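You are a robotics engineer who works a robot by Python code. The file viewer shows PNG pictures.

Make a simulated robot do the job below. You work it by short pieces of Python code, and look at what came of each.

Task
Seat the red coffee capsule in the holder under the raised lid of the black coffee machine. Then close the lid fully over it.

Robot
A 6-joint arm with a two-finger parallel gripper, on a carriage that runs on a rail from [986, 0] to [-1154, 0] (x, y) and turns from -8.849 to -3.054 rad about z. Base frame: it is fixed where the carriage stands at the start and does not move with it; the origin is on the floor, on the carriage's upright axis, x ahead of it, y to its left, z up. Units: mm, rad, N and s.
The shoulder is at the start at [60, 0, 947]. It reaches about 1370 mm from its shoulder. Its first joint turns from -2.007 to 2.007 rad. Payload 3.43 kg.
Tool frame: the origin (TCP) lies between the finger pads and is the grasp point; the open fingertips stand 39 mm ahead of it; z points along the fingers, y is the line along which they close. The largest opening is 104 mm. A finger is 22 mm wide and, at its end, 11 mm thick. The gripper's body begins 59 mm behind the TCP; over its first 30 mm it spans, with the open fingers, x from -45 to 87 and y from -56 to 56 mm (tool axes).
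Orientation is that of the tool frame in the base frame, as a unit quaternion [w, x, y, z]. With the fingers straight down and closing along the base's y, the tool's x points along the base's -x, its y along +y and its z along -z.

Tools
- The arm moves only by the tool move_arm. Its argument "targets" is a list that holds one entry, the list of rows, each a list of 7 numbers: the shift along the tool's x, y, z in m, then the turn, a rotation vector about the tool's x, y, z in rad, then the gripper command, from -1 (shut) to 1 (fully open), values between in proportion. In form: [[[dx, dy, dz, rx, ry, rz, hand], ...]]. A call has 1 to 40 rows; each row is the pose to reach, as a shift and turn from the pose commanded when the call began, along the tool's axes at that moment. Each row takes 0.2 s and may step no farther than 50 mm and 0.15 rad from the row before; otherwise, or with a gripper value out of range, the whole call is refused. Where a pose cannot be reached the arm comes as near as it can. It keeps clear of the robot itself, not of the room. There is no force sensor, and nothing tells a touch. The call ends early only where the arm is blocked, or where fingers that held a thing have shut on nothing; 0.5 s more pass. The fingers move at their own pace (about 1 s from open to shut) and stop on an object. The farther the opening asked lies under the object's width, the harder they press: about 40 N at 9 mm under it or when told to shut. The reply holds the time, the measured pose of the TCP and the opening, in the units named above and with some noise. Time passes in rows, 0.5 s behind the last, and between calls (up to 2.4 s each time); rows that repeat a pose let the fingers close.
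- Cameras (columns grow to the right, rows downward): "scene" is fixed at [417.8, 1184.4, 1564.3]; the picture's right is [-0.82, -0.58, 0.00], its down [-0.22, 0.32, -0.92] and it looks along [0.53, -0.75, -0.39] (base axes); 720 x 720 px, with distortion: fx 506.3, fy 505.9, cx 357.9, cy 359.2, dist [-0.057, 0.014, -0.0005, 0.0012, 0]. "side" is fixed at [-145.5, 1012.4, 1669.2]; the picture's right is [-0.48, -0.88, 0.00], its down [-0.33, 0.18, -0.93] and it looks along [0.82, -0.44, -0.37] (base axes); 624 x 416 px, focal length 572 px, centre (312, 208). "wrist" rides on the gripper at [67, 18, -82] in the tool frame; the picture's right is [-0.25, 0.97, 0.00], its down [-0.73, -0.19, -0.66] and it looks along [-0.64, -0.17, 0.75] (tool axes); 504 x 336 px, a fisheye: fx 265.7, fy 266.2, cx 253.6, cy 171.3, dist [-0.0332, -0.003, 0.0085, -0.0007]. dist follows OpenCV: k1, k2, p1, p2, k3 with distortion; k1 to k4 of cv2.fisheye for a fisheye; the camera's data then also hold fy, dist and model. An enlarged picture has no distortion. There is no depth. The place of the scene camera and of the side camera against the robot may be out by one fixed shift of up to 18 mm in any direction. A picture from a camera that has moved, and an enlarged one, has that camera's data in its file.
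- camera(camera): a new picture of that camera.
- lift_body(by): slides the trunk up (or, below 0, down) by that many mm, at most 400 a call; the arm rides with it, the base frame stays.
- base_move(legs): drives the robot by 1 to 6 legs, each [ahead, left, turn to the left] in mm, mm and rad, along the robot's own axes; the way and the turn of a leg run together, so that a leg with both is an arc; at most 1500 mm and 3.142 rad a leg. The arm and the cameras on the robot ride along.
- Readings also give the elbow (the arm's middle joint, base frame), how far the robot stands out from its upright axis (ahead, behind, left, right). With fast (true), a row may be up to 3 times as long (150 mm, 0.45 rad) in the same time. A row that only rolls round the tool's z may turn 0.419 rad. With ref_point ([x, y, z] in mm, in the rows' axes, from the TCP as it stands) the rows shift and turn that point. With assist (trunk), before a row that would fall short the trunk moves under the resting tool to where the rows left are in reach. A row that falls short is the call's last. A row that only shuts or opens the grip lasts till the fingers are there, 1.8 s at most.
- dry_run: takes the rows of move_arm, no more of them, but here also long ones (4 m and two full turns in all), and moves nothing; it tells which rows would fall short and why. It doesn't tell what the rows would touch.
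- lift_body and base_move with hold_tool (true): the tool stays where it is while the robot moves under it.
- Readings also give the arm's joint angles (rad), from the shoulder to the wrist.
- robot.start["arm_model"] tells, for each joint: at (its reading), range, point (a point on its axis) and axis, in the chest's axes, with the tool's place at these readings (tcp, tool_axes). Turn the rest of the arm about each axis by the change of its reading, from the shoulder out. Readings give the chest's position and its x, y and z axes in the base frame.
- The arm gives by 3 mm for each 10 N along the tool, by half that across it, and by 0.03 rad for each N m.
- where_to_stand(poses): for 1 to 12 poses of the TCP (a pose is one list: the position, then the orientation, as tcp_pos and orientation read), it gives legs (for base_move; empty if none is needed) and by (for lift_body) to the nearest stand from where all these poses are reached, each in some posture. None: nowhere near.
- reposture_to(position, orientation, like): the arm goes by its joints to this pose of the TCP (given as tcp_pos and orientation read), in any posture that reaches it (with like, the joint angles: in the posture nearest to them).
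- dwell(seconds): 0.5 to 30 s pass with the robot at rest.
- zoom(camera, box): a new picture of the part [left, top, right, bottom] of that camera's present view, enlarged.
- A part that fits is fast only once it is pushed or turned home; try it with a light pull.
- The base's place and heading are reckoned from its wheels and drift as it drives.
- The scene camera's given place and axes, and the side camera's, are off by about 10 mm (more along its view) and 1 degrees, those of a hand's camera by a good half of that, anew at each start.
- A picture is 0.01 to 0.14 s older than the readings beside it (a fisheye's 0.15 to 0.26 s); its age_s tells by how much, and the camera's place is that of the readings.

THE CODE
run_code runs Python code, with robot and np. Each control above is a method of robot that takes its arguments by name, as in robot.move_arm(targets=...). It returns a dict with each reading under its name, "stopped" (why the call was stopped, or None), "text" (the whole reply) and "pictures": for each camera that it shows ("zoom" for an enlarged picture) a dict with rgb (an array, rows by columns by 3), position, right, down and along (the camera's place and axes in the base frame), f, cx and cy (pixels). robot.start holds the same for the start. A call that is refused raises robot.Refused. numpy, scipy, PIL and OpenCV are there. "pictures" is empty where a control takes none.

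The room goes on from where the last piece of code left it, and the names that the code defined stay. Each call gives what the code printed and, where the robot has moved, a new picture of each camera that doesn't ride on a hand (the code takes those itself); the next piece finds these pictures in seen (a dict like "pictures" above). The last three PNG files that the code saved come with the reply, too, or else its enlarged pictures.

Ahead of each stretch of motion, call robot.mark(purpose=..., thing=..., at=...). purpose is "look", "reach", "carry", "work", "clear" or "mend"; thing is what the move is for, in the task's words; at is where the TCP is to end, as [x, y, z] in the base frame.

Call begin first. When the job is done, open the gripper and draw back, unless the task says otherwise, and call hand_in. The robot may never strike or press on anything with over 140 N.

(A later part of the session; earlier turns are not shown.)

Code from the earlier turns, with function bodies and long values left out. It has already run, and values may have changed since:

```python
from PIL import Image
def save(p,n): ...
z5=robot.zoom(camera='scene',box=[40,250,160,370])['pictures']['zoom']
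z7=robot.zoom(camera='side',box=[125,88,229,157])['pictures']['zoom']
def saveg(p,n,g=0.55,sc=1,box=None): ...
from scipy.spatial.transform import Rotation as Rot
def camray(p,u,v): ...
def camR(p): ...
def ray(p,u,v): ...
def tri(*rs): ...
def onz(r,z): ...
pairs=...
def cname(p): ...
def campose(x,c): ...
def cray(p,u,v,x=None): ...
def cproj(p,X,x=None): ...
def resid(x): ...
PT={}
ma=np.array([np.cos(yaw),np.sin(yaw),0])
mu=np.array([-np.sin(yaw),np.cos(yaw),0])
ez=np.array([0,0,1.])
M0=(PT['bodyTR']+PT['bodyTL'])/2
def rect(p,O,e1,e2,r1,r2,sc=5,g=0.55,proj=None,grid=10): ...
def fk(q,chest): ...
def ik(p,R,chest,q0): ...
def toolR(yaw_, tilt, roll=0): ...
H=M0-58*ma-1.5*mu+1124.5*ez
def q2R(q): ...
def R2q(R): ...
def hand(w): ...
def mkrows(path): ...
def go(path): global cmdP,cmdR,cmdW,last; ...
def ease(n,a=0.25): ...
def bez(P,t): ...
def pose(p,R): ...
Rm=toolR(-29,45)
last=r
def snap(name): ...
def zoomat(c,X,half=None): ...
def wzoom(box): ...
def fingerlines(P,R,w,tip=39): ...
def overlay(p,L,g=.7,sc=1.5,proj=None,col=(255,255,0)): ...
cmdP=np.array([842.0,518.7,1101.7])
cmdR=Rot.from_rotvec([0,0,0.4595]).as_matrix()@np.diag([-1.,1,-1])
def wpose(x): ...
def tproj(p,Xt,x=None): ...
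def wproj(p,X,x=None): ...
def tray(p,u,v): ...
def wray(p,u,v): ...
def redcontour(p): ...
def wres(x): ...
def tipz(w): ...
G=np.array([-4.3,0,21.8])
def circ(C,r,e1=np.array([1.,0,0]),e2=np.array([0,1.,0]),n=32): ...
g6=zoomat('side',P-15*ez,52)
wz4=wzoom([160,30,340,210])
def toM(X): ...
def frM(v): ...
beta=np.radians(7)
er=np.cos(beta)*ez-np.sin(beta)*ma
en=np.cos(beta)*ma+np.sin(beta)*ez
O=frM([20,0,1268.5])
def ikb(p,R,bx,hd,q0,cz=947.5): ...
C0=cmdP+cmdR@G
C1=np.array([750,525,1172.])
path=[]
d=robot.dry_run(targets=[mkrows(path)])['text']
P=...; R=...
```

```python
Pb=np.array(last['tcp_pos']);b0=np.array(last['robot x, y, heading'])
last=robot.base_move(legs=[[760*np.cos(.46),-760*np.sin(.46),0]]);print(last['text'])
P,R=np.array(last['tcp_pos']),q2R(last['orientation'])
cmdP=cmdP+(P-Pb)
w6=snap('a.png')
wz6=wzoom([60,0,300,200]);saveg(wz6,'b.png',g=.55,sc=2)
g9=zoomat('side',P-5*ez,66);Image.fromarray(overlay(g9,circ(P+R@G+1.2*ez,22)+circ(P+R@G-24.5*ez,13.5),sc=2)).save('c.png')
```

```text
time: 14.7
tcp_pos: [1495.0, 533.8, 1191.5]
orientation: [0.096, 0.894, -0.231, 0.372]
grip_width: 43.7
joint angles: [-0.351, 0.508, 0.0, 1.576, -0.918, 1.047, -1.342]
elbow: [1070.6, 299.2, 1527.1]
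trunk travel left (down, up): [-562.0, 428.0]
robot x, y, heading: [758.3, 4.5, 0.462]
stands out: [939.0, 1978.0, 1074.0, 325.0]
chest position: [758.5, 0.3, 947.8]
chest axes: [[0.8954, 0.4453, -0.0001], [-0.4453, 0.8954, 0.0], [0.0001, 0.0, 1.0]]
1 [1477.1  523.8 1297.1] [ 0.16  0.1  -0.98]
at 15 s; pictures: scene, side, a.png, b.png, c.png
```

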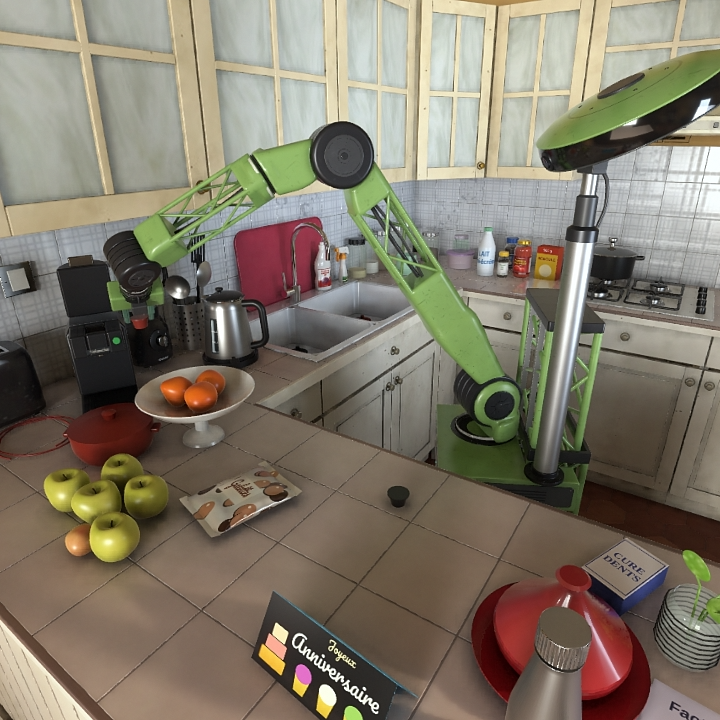

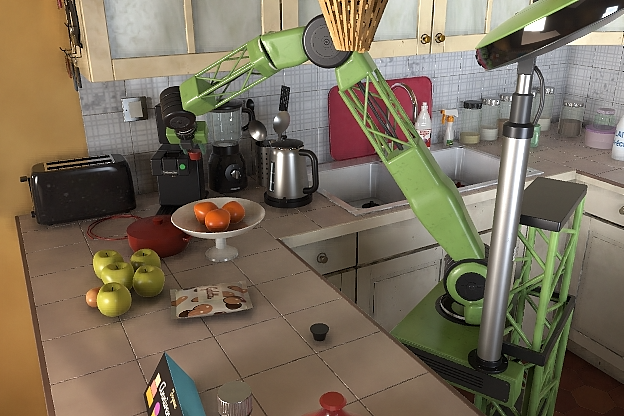

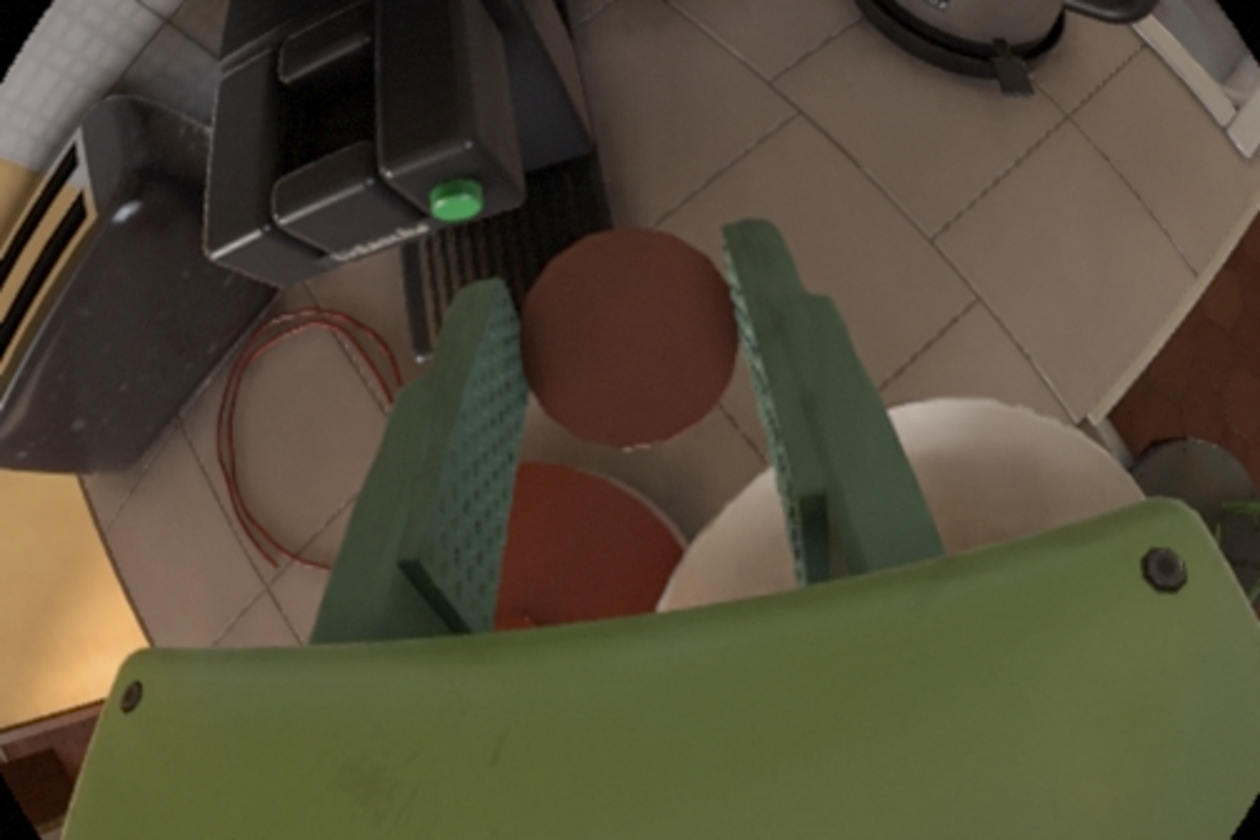

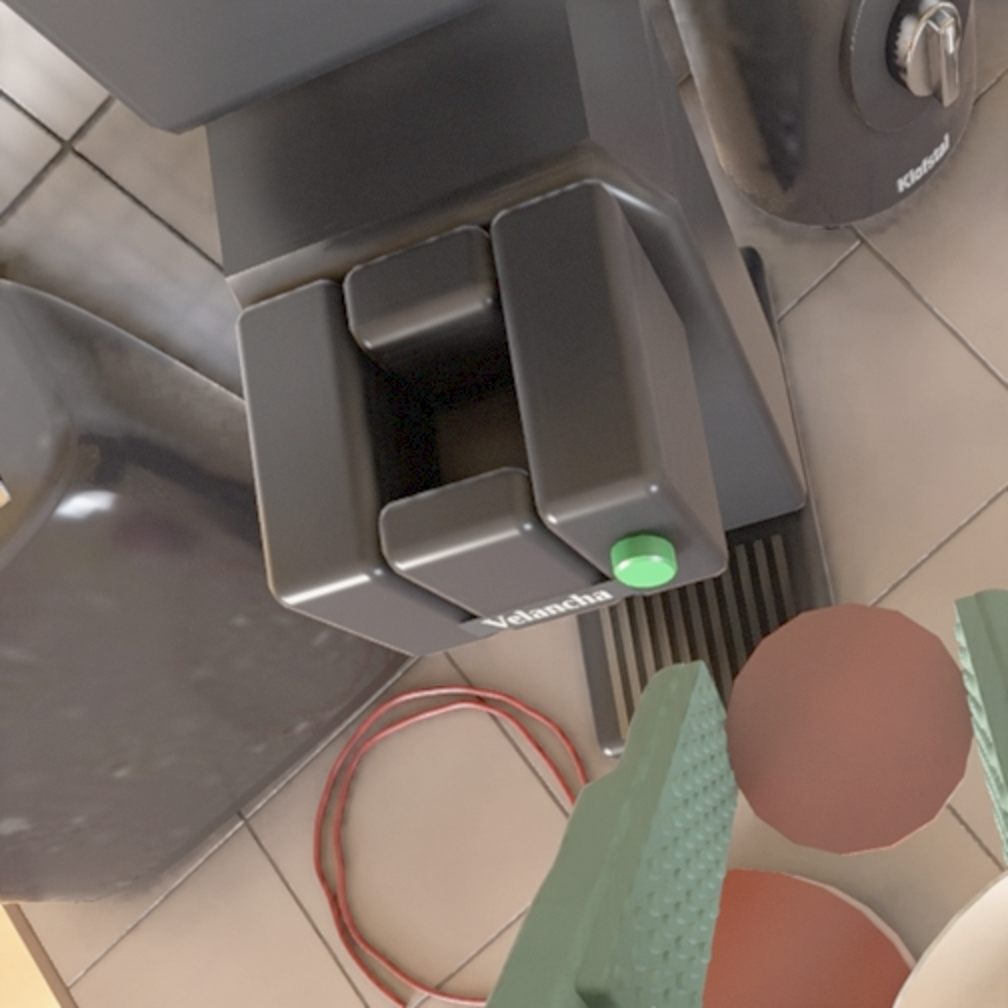

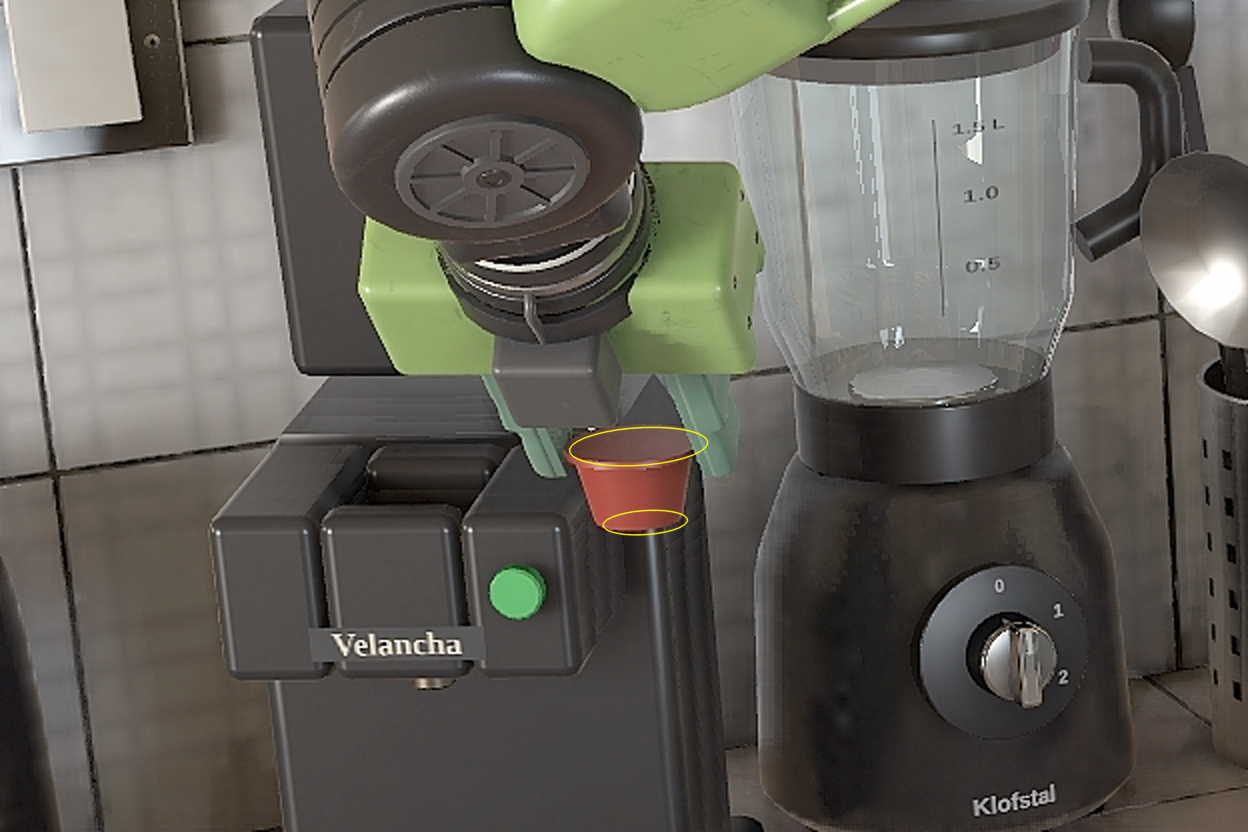

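```python
Image.fromarray(rect(wz6,M0+ez*1124.5,-mu,-ma,(-80,80),(-50,130),proj=wproj,g=.45,sc=6)).save('a.png')
wz7=wzoom([20,0,260,100]);saveg(wz7,'b.png',g=.5,sc=2)
for k,uv in (('button',(644,569)),('bodyTL',(224,276)),('bodyTR',(589,138))):
    X,e=tri(cray(*pairs[k][0]),cray(*pairs[k][1]),wray(wz6,uv[0]/2,uv[1]/2));print(k,toM(X),toM(PT[k]),np.array(e))
print(toM(wray(wz6,0,0)[0]),toM(P+R@G))
g10=zoomat('scene',H+30*ez-mu*50);Image.fromarray(overlay(g10,circ(P+R@G+1.2*ez,22)+circ(P+R@G-24.5*ez,13.5),sc=1.5)).save('c.png')
```

```text
button [-109.67  -45.89 1099.84] [-111.2   -45.72 1100.47] [0.23 0.55 0.76]
bodyTL [  -0.3    60.01 1124.5 ] [  -0.02   60.36 1124.86] [0.5  0.57 1.05]
bodyTR [  -1.93  -60.63 1125.4 ] [   0.02  -60.36 1124.91] [0.32 0.15 0.21]
[-215.21 -126.25 1295.31] [-185.89 -108.18 1173.08]
at 15 s; pictures: a.png, b.png, c.png
```

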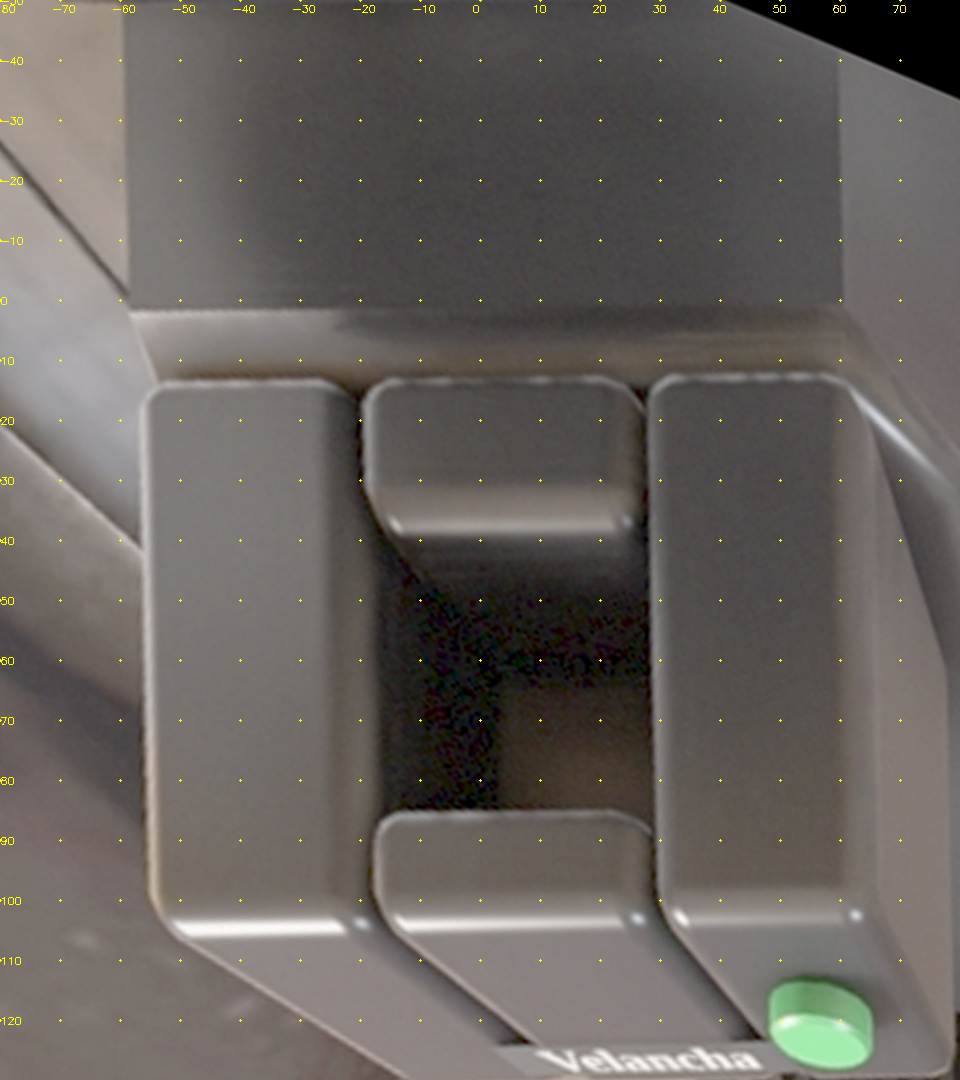

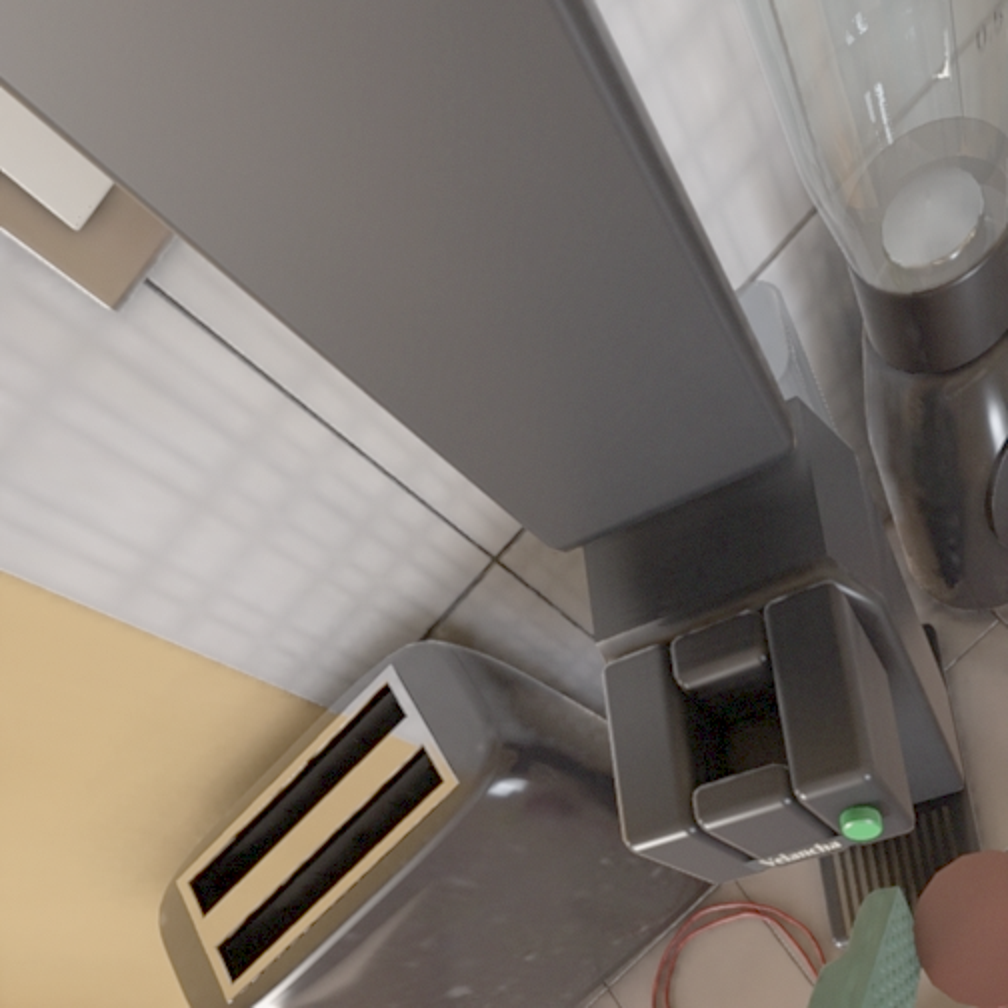

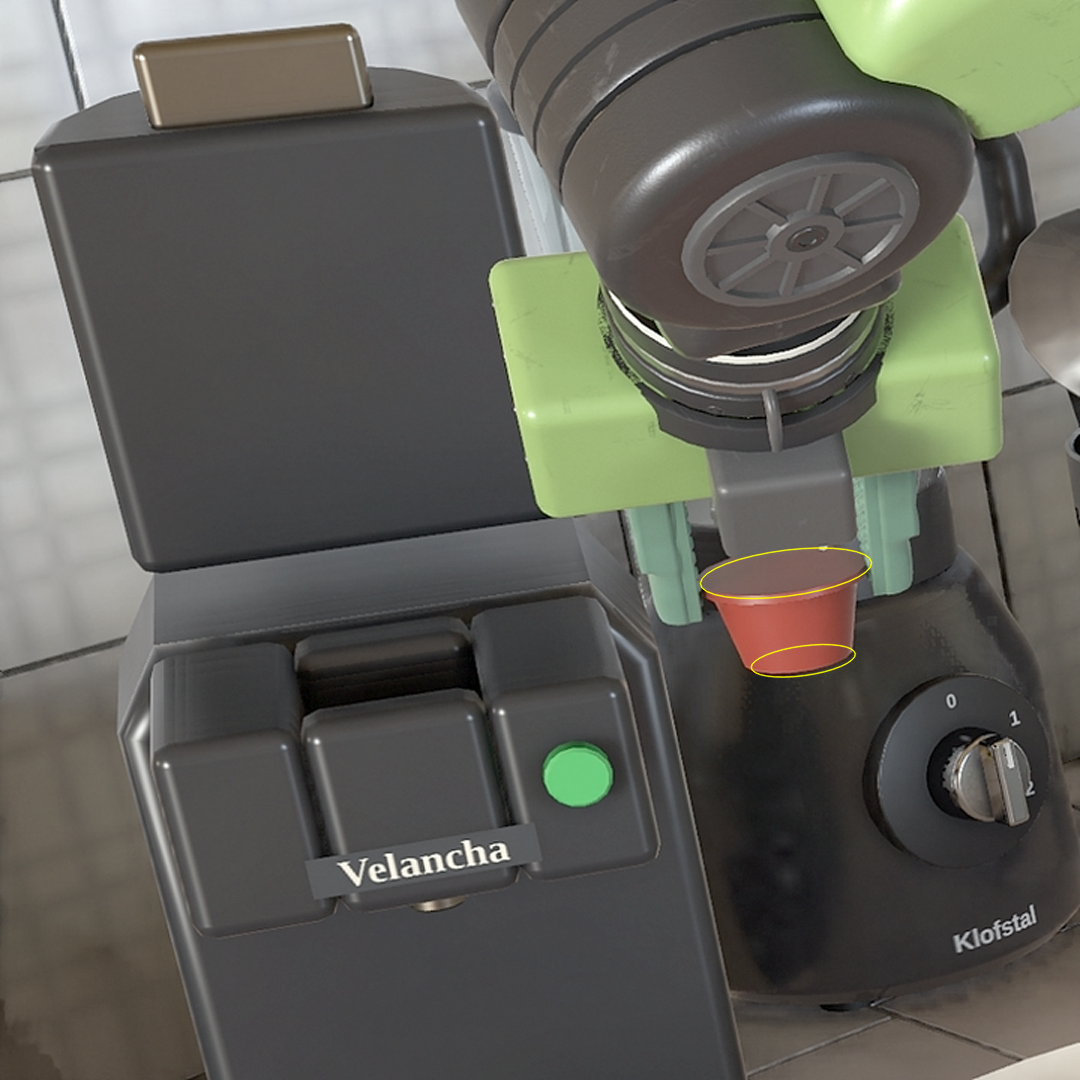

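```python
err=P-cmdP;print(err)
C0=cmdP+cmdR@G;C1=frM([-59,-3,1159])-err
path=[(bez([C0,(C0+C1)/2+8*ez-15*ma+15*mu,C1],t)-cmdR@G,cmdR,38.5) for t in ease(9,.3)]
d=robot.dry_run(targets=[mkrows(path)])['text'];print(d)
def look(zp=1123):
    global P,R,wl,gl1,gl2
    P,R=np.array(last['tcp_pos']),q2R(last['orientation']);print('capsule (M)',toM(P+R@G))
    wl=wzoom([140,10,370,240])
    Image.fromarray(rect(wl,M0+ez*zp,-mu,-ma,(-75,75),(-20,125),proj=wproj,g=.45,sc=7)).save('a.png')
    gl1=zoomat('scene',H+30*ez);gl2=zoomat('side',H+20*ez)
    saveg(gl1,'b.png',g=.55,sc=3,box=(180,230,560,560));saveg(gl2,'c.png',g=.55,sc=4,box=(160,110,470,340))
if d.startswith('every'):
    go(path);look();wz8=wl
```

```text
[-1.48  1.5  -0.16]
rows 9 max step 26.6 0
every row is in reach
rows 9 max step 26.6 0
time: 17.0
tcp_pos: [1658.1, 563.1, 1179.1]
orientation: [0.096, 0.893, -0.232, 0.372]
grip_width: 43.7
joint angles: [-0.248, 0.719, 0.0, 1.187, -0.852, 1.087, -1.567]
elbow: [1185.4, 345.6, 1436.4]
joints allow a turn about the tool's z of: [4.538, -1.396]
trunk travel left (down, up): [-562.0, 428.0]
robot x, y, heading: [758.7, 4.5, 0.462]
stands out: [1099.0, 1978.0, 1074.0, 325.0]
chest position: [758.7, 0.3, 947.8]
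chest axes: [[0.8954, 0.4453, 0.0001], [-0.4453, 0.8954, 0.0], [-0.0001, 0.0, 1.0]]
err [-0.36  0.12  1.49] [-0.0008, -0.0038, -0.0017]
capsule (M) [ -57.29   -3.67 1160.69]
at 17 s; pictures: scene, side, a.png, b.png, c.png
```

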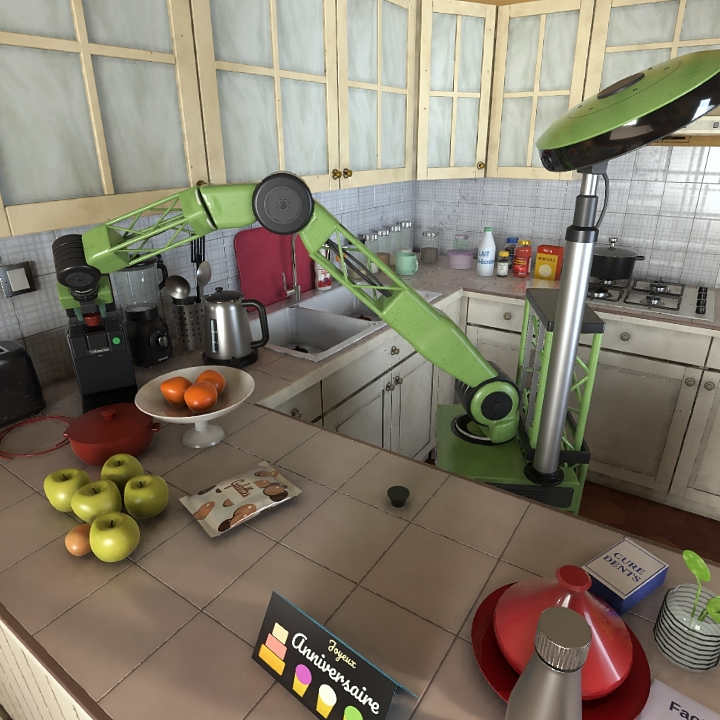

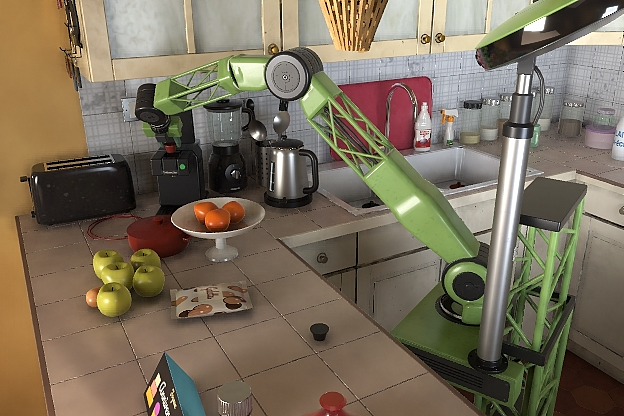

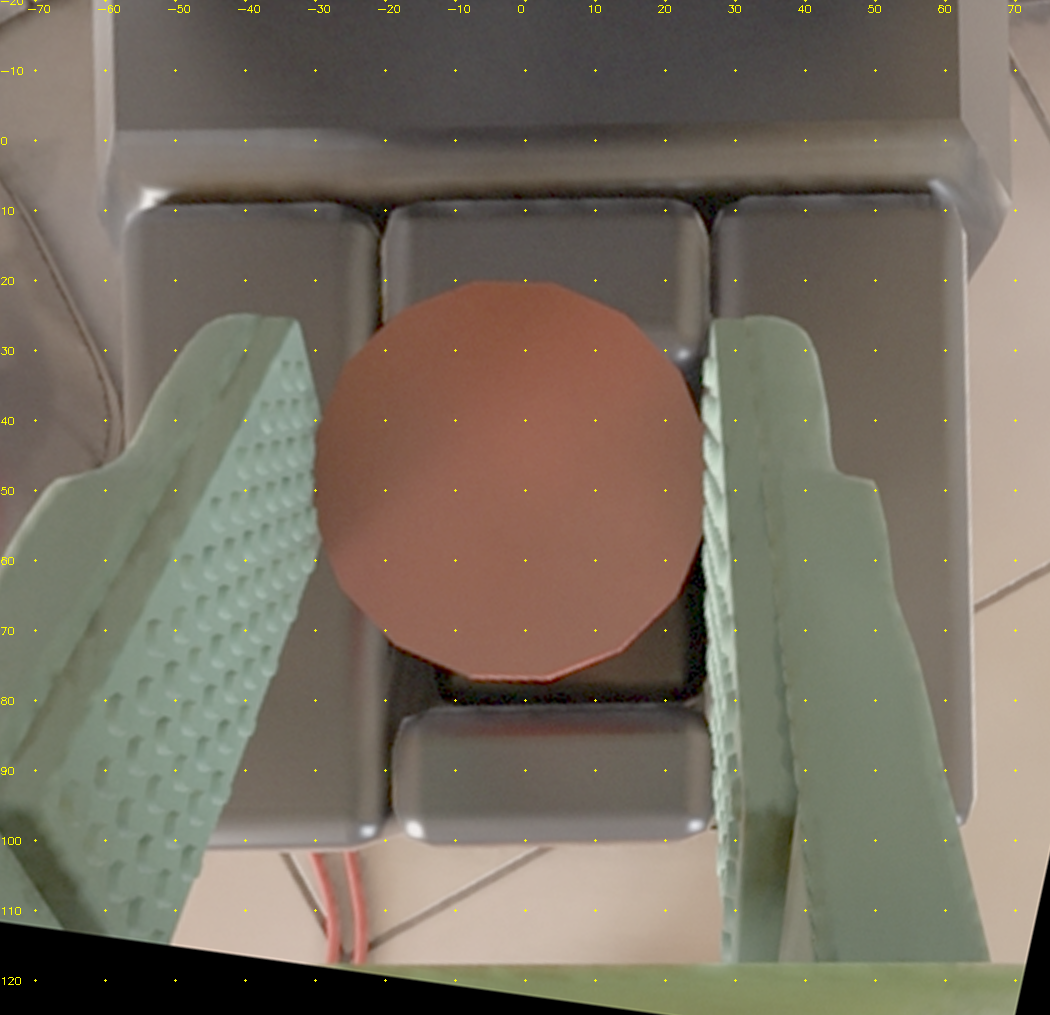

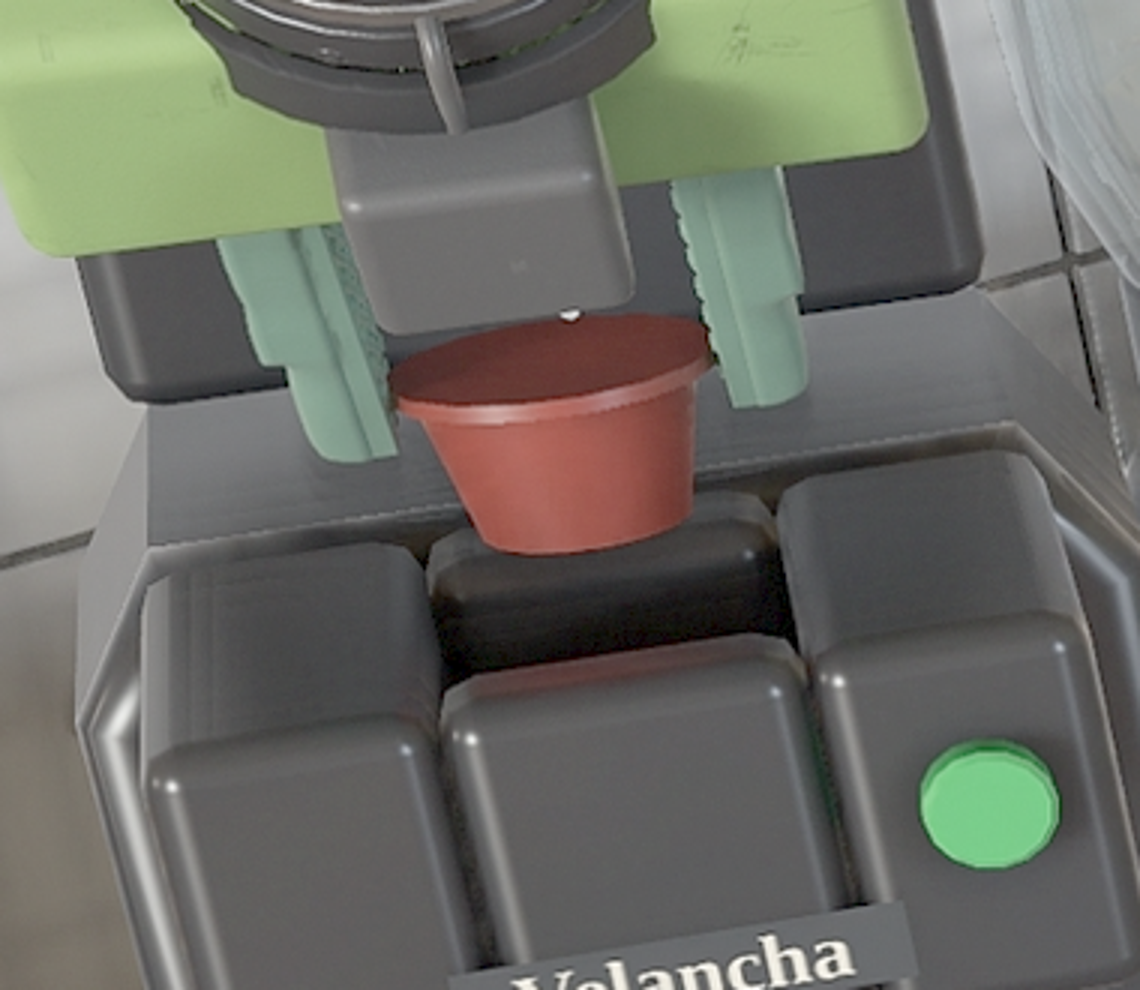

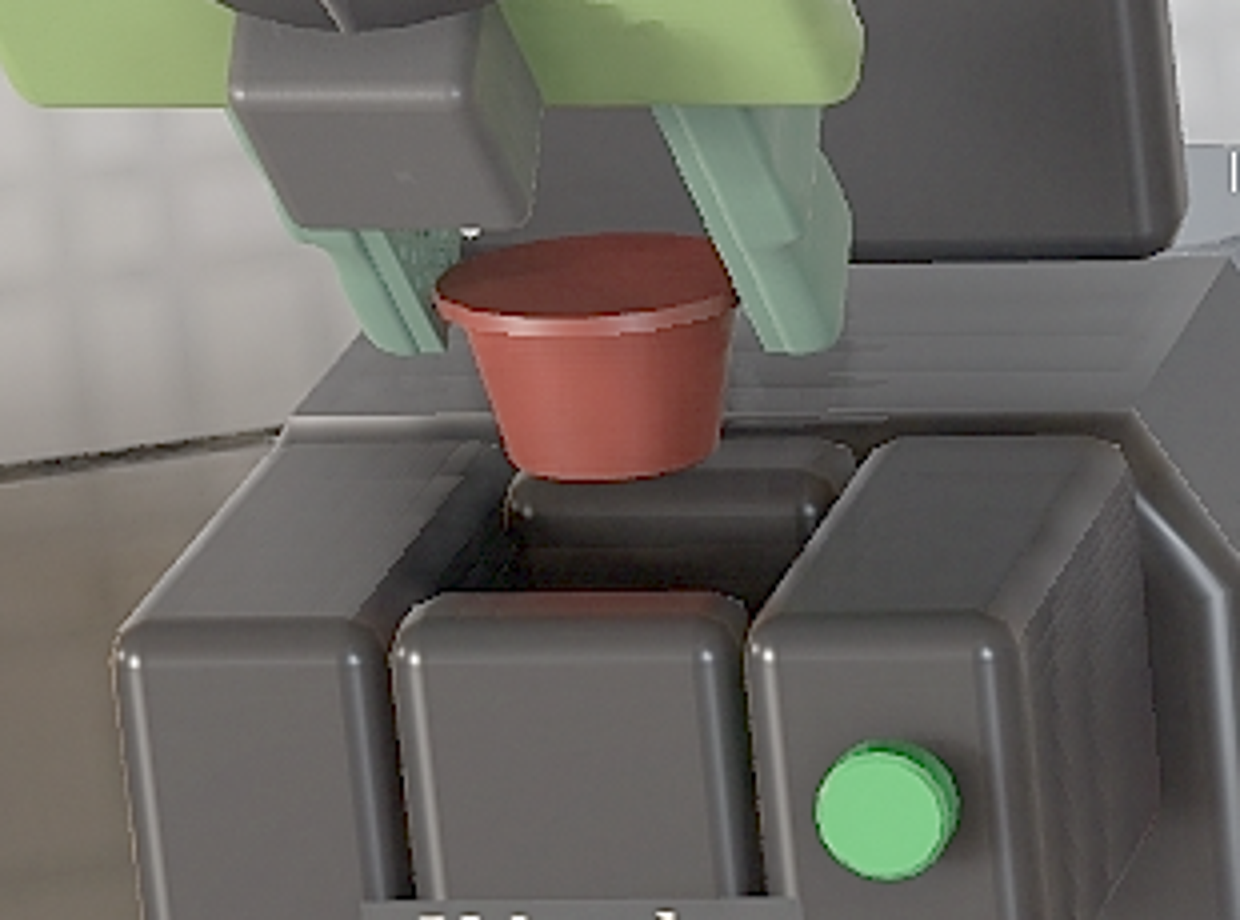

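```python
def onA(r,a):
    o,d=r;return toM(o+d*(a-(o-M0)@ma)/(d@ma))
b_=lambda u,v:cray(gl1,u/3+180,v/3+230);c_=lambda u,v:cray(gl2,u/4+160,v/4+110)
print('cap top',onA(b_(551,359),-57.5),onA(c_(591,274),-57.5),toM(tri(b_(551,359),c_(591,274))[0]))
print('tipL',onA(b_(396,455),-57.5),onA(c_(444,351),-57.5),toM(tri(b_(396,455),c_(444,351))[0]))
print('tipR',onA(b_(733,408),-57.5),onA(c_(766,351),-57.5),toM(tri(b_(733,408),c_(766,351))[0]))
print('seams',onA(b_(441,735),-97),onA(b_(811,680),-97),onA(c_(392,655),-97),onA(c_(746,650),-97))
print('front block back edge',onA(b_(620,655),-83),onA(c_(580,593),-83))
print('side block back edge',onA(b_(300,555),-11),onA(c_(1000,436),-11))
print('button',toM(tri(b_(989,811),c_(882,817))[0]))
```

```text
cap top [ -57.5    -0.92 1161.13] [ -57.5     0.56 1161.34] [ -64.18   -1.19 1163.1 ]
tipL [ -57.5    21.68 1150.03] [ -57.5    22.   1150.48] [ -59.08   21.58 1150.71]
tipR [ -57.5   -22.97 1149.99] [ -57.5   -22.55 1150.22] [ -59.38  -23.02 1150.64]
seams [ -97.     22.26 1119.47] [ -97.    -26.09 1119.25] [ -97.     22.73 1118.93] [ -97.    -25.67 1119.37]
front block back edge [ -83.     -1.94 1122.93] [ -83.     -0.1  1123.32]
side block back edge [ -11.     39.99 1123.35] [ -11.    -43.02 1124.26]
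button [-111.51  -45.58 1100.05]
at 17 s; pictures: none, as the robot has not moved
```

```python
P_=cmdP.copy();dP=0.9*ma-24*ez
go([(P_+dP*t,cmdR,38.5) for t in ease(4,.4)]);look();wz9=wl
```

```text
rows 4 max step 8.9 0
time: 18.1
tcp_pos: [1658.3, 563.4, 1152.9]
orientation: [0.096, 0.894, -0.231, 0.372]
grip_width: 43.7
joint angles: [-0.248, 0.728, 0.0, 1.222, -0.869, 1.058, -1.529]
elbow: [1185.9, 348.1, 1428.5]
joints allow a turn about the tool's z of: [4.538, -1.396]
trunk travel left (down, up): [-562.0, 428.0]
robot x, y, heading: [758.7, 4.5, 0.462]
stands out: [1098.0, 1979.0, 1074.0, 324.0]
chest position: [758.9, 0.4, 947.8]
chest axes: [[0.8954, 0.4453, -0.0001], [-0.4453, 0.8954, 0.0], [0.0001, 0.0001, 1.0]]
err [-0.95  0.86 -0.71] [-0.0013, -0.0029, 0.0005]
capsule (M) [ -57.27   -3.3  1134.48]
at 18 s; pictures: scene, side, a.png, b.png, c.png
```

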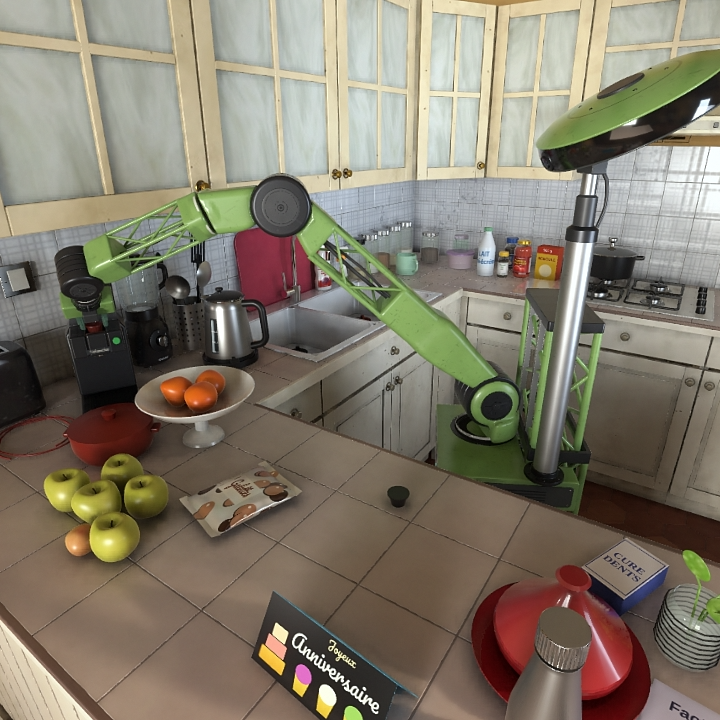

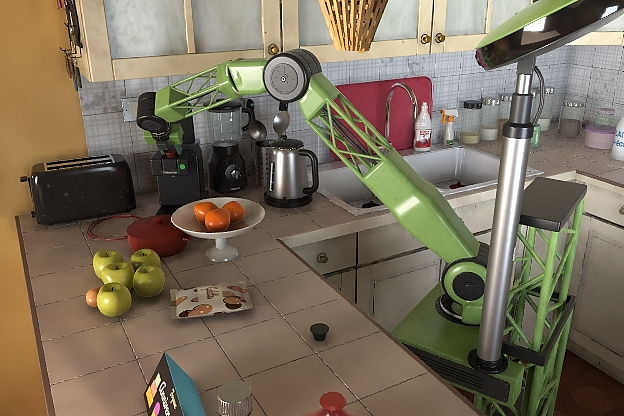

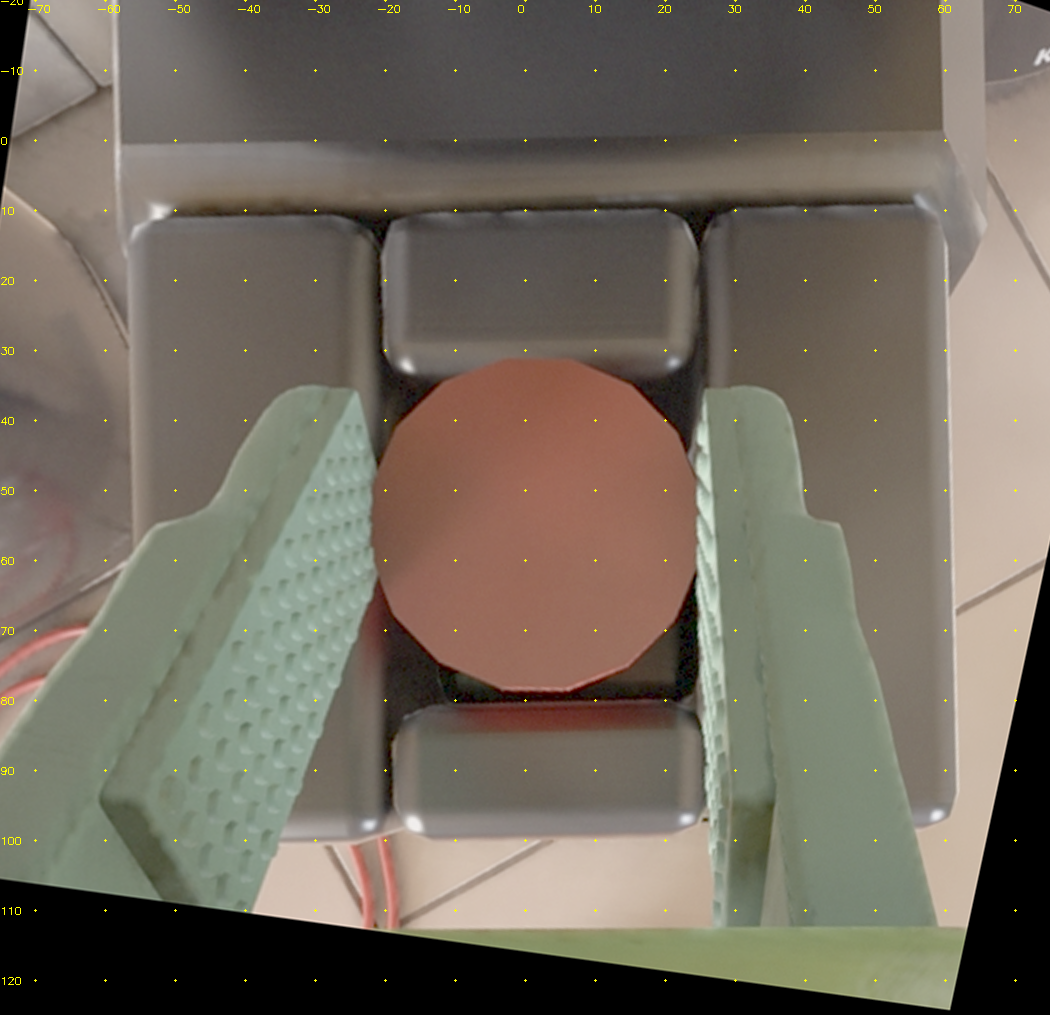

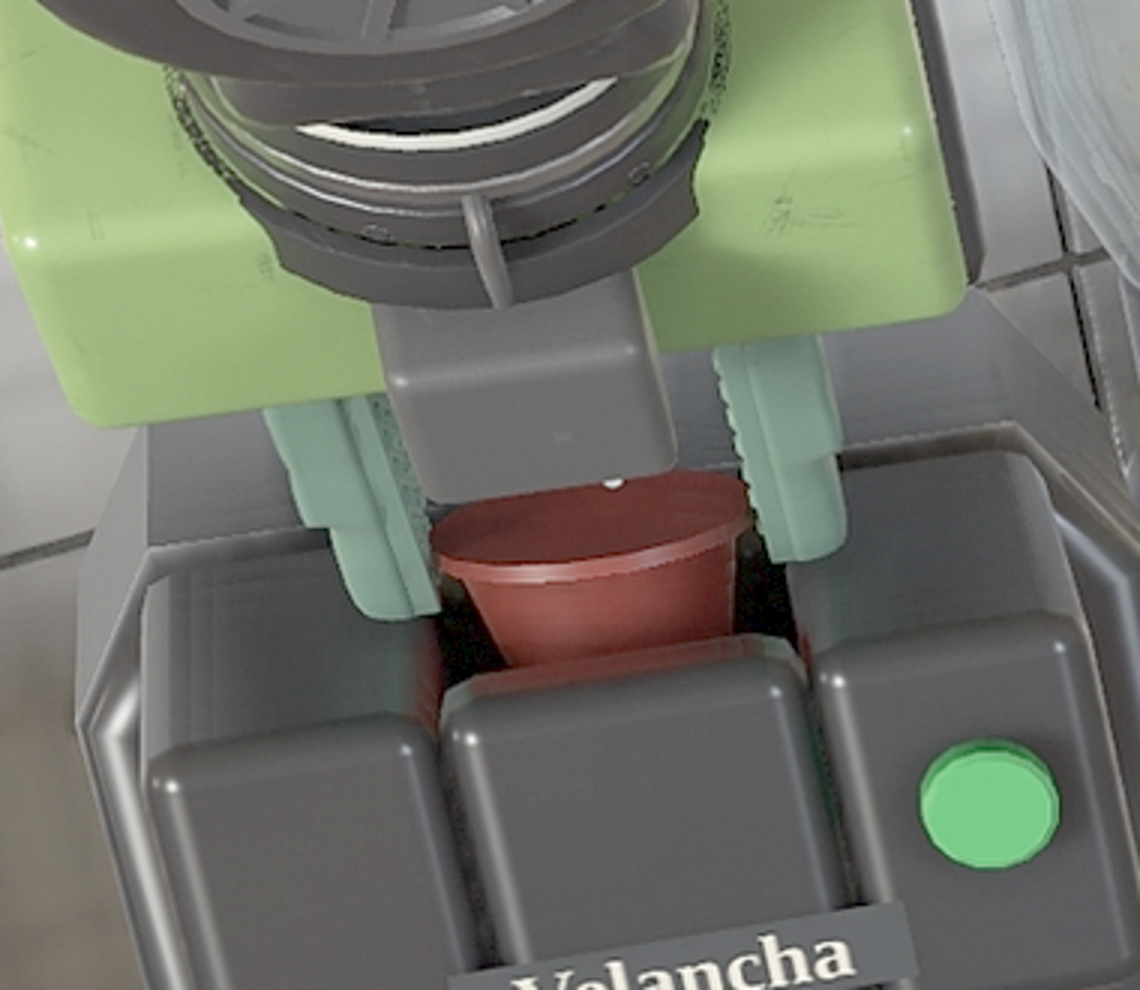

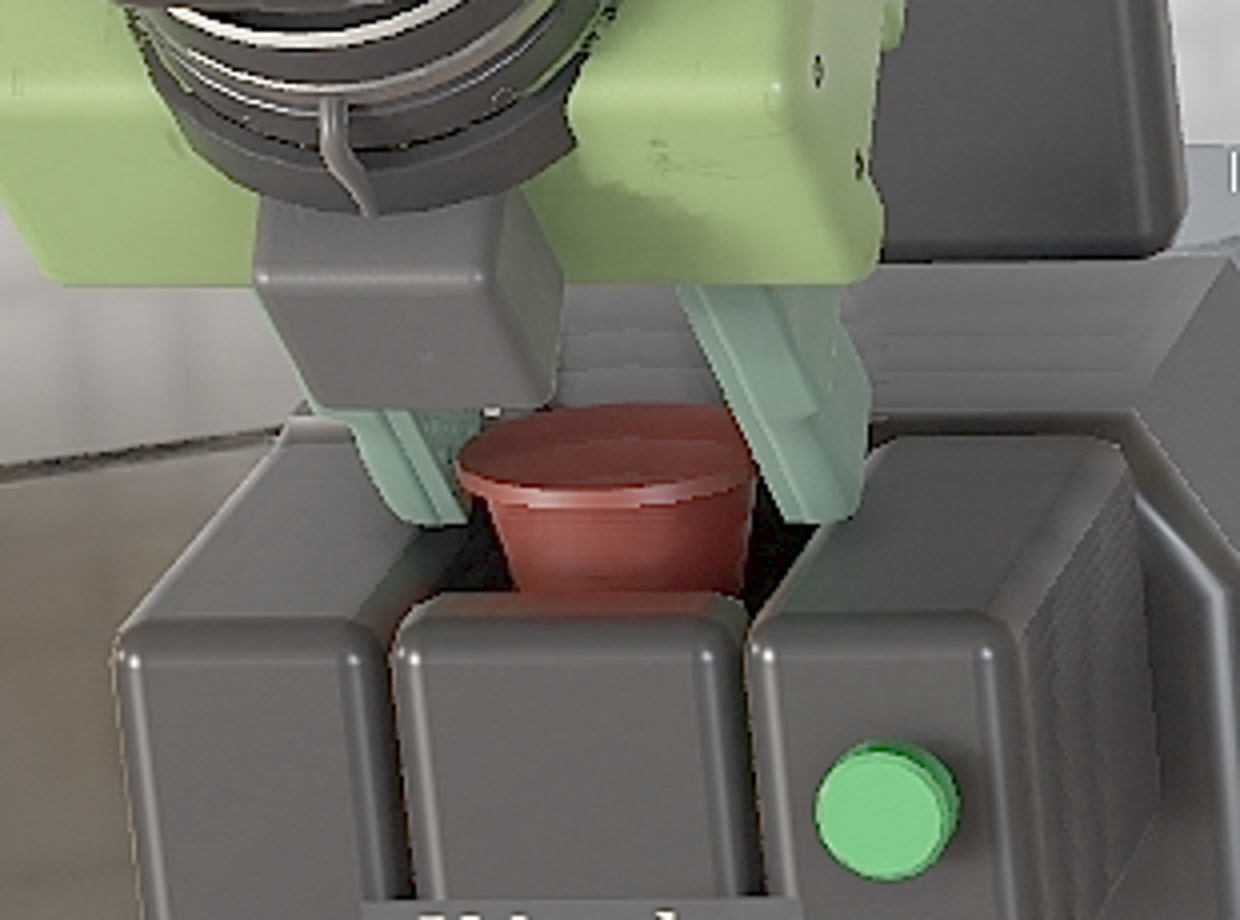

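```python
robot.mark(purpose='clear',thing='red coffee capsule',at=[float(v) for v in cmdP+22*ez-8*ma])
P_=cmdP.copy()
go([(P_,cmdR,49)]+[(P_+22*ez*t-8*ma*t*t,cmdR,49) for t in ease(3,.4)]);look();wz10=wl
```

```text
rows 4 max step 12.6 0
time: 19.6
tcp_pos: [1651.6, 567.9, 1175.7]
orientation: [0.096, 0.893, -0.232, 0.372]
grip_width: 48.2
joint angles: [-0.255, 0.714, 0.0, 1.201, -0.855, 1.086, -1.553]
elbow: [1179.7, 347.9, 1437.1]
joints allow a turn about the tool's z of: [4.538, -1.396]
trunk travel left (down, up): [-562.0, 428.0]
robot x, y, heading: [758.7, 4.5, 0.462]
stands out: [1097.0, 1979.0, 1074.0, 324.0]
chest position: [758.9, 0.3, 947.8]
chest axes: [[0.8954, 0.4453, -0.0001], [-0.4453, 0.8954, 0.0], [0.0001, 0.0, 1.0]]
err [-0.65  1.49  0.09] [-0.0008, -0.0038, -0.0017]
capsule (M) [ -65.3    -2.61 1157.29]
at 20 s; pictures: scene, side, a.png, b.png, c.png
```

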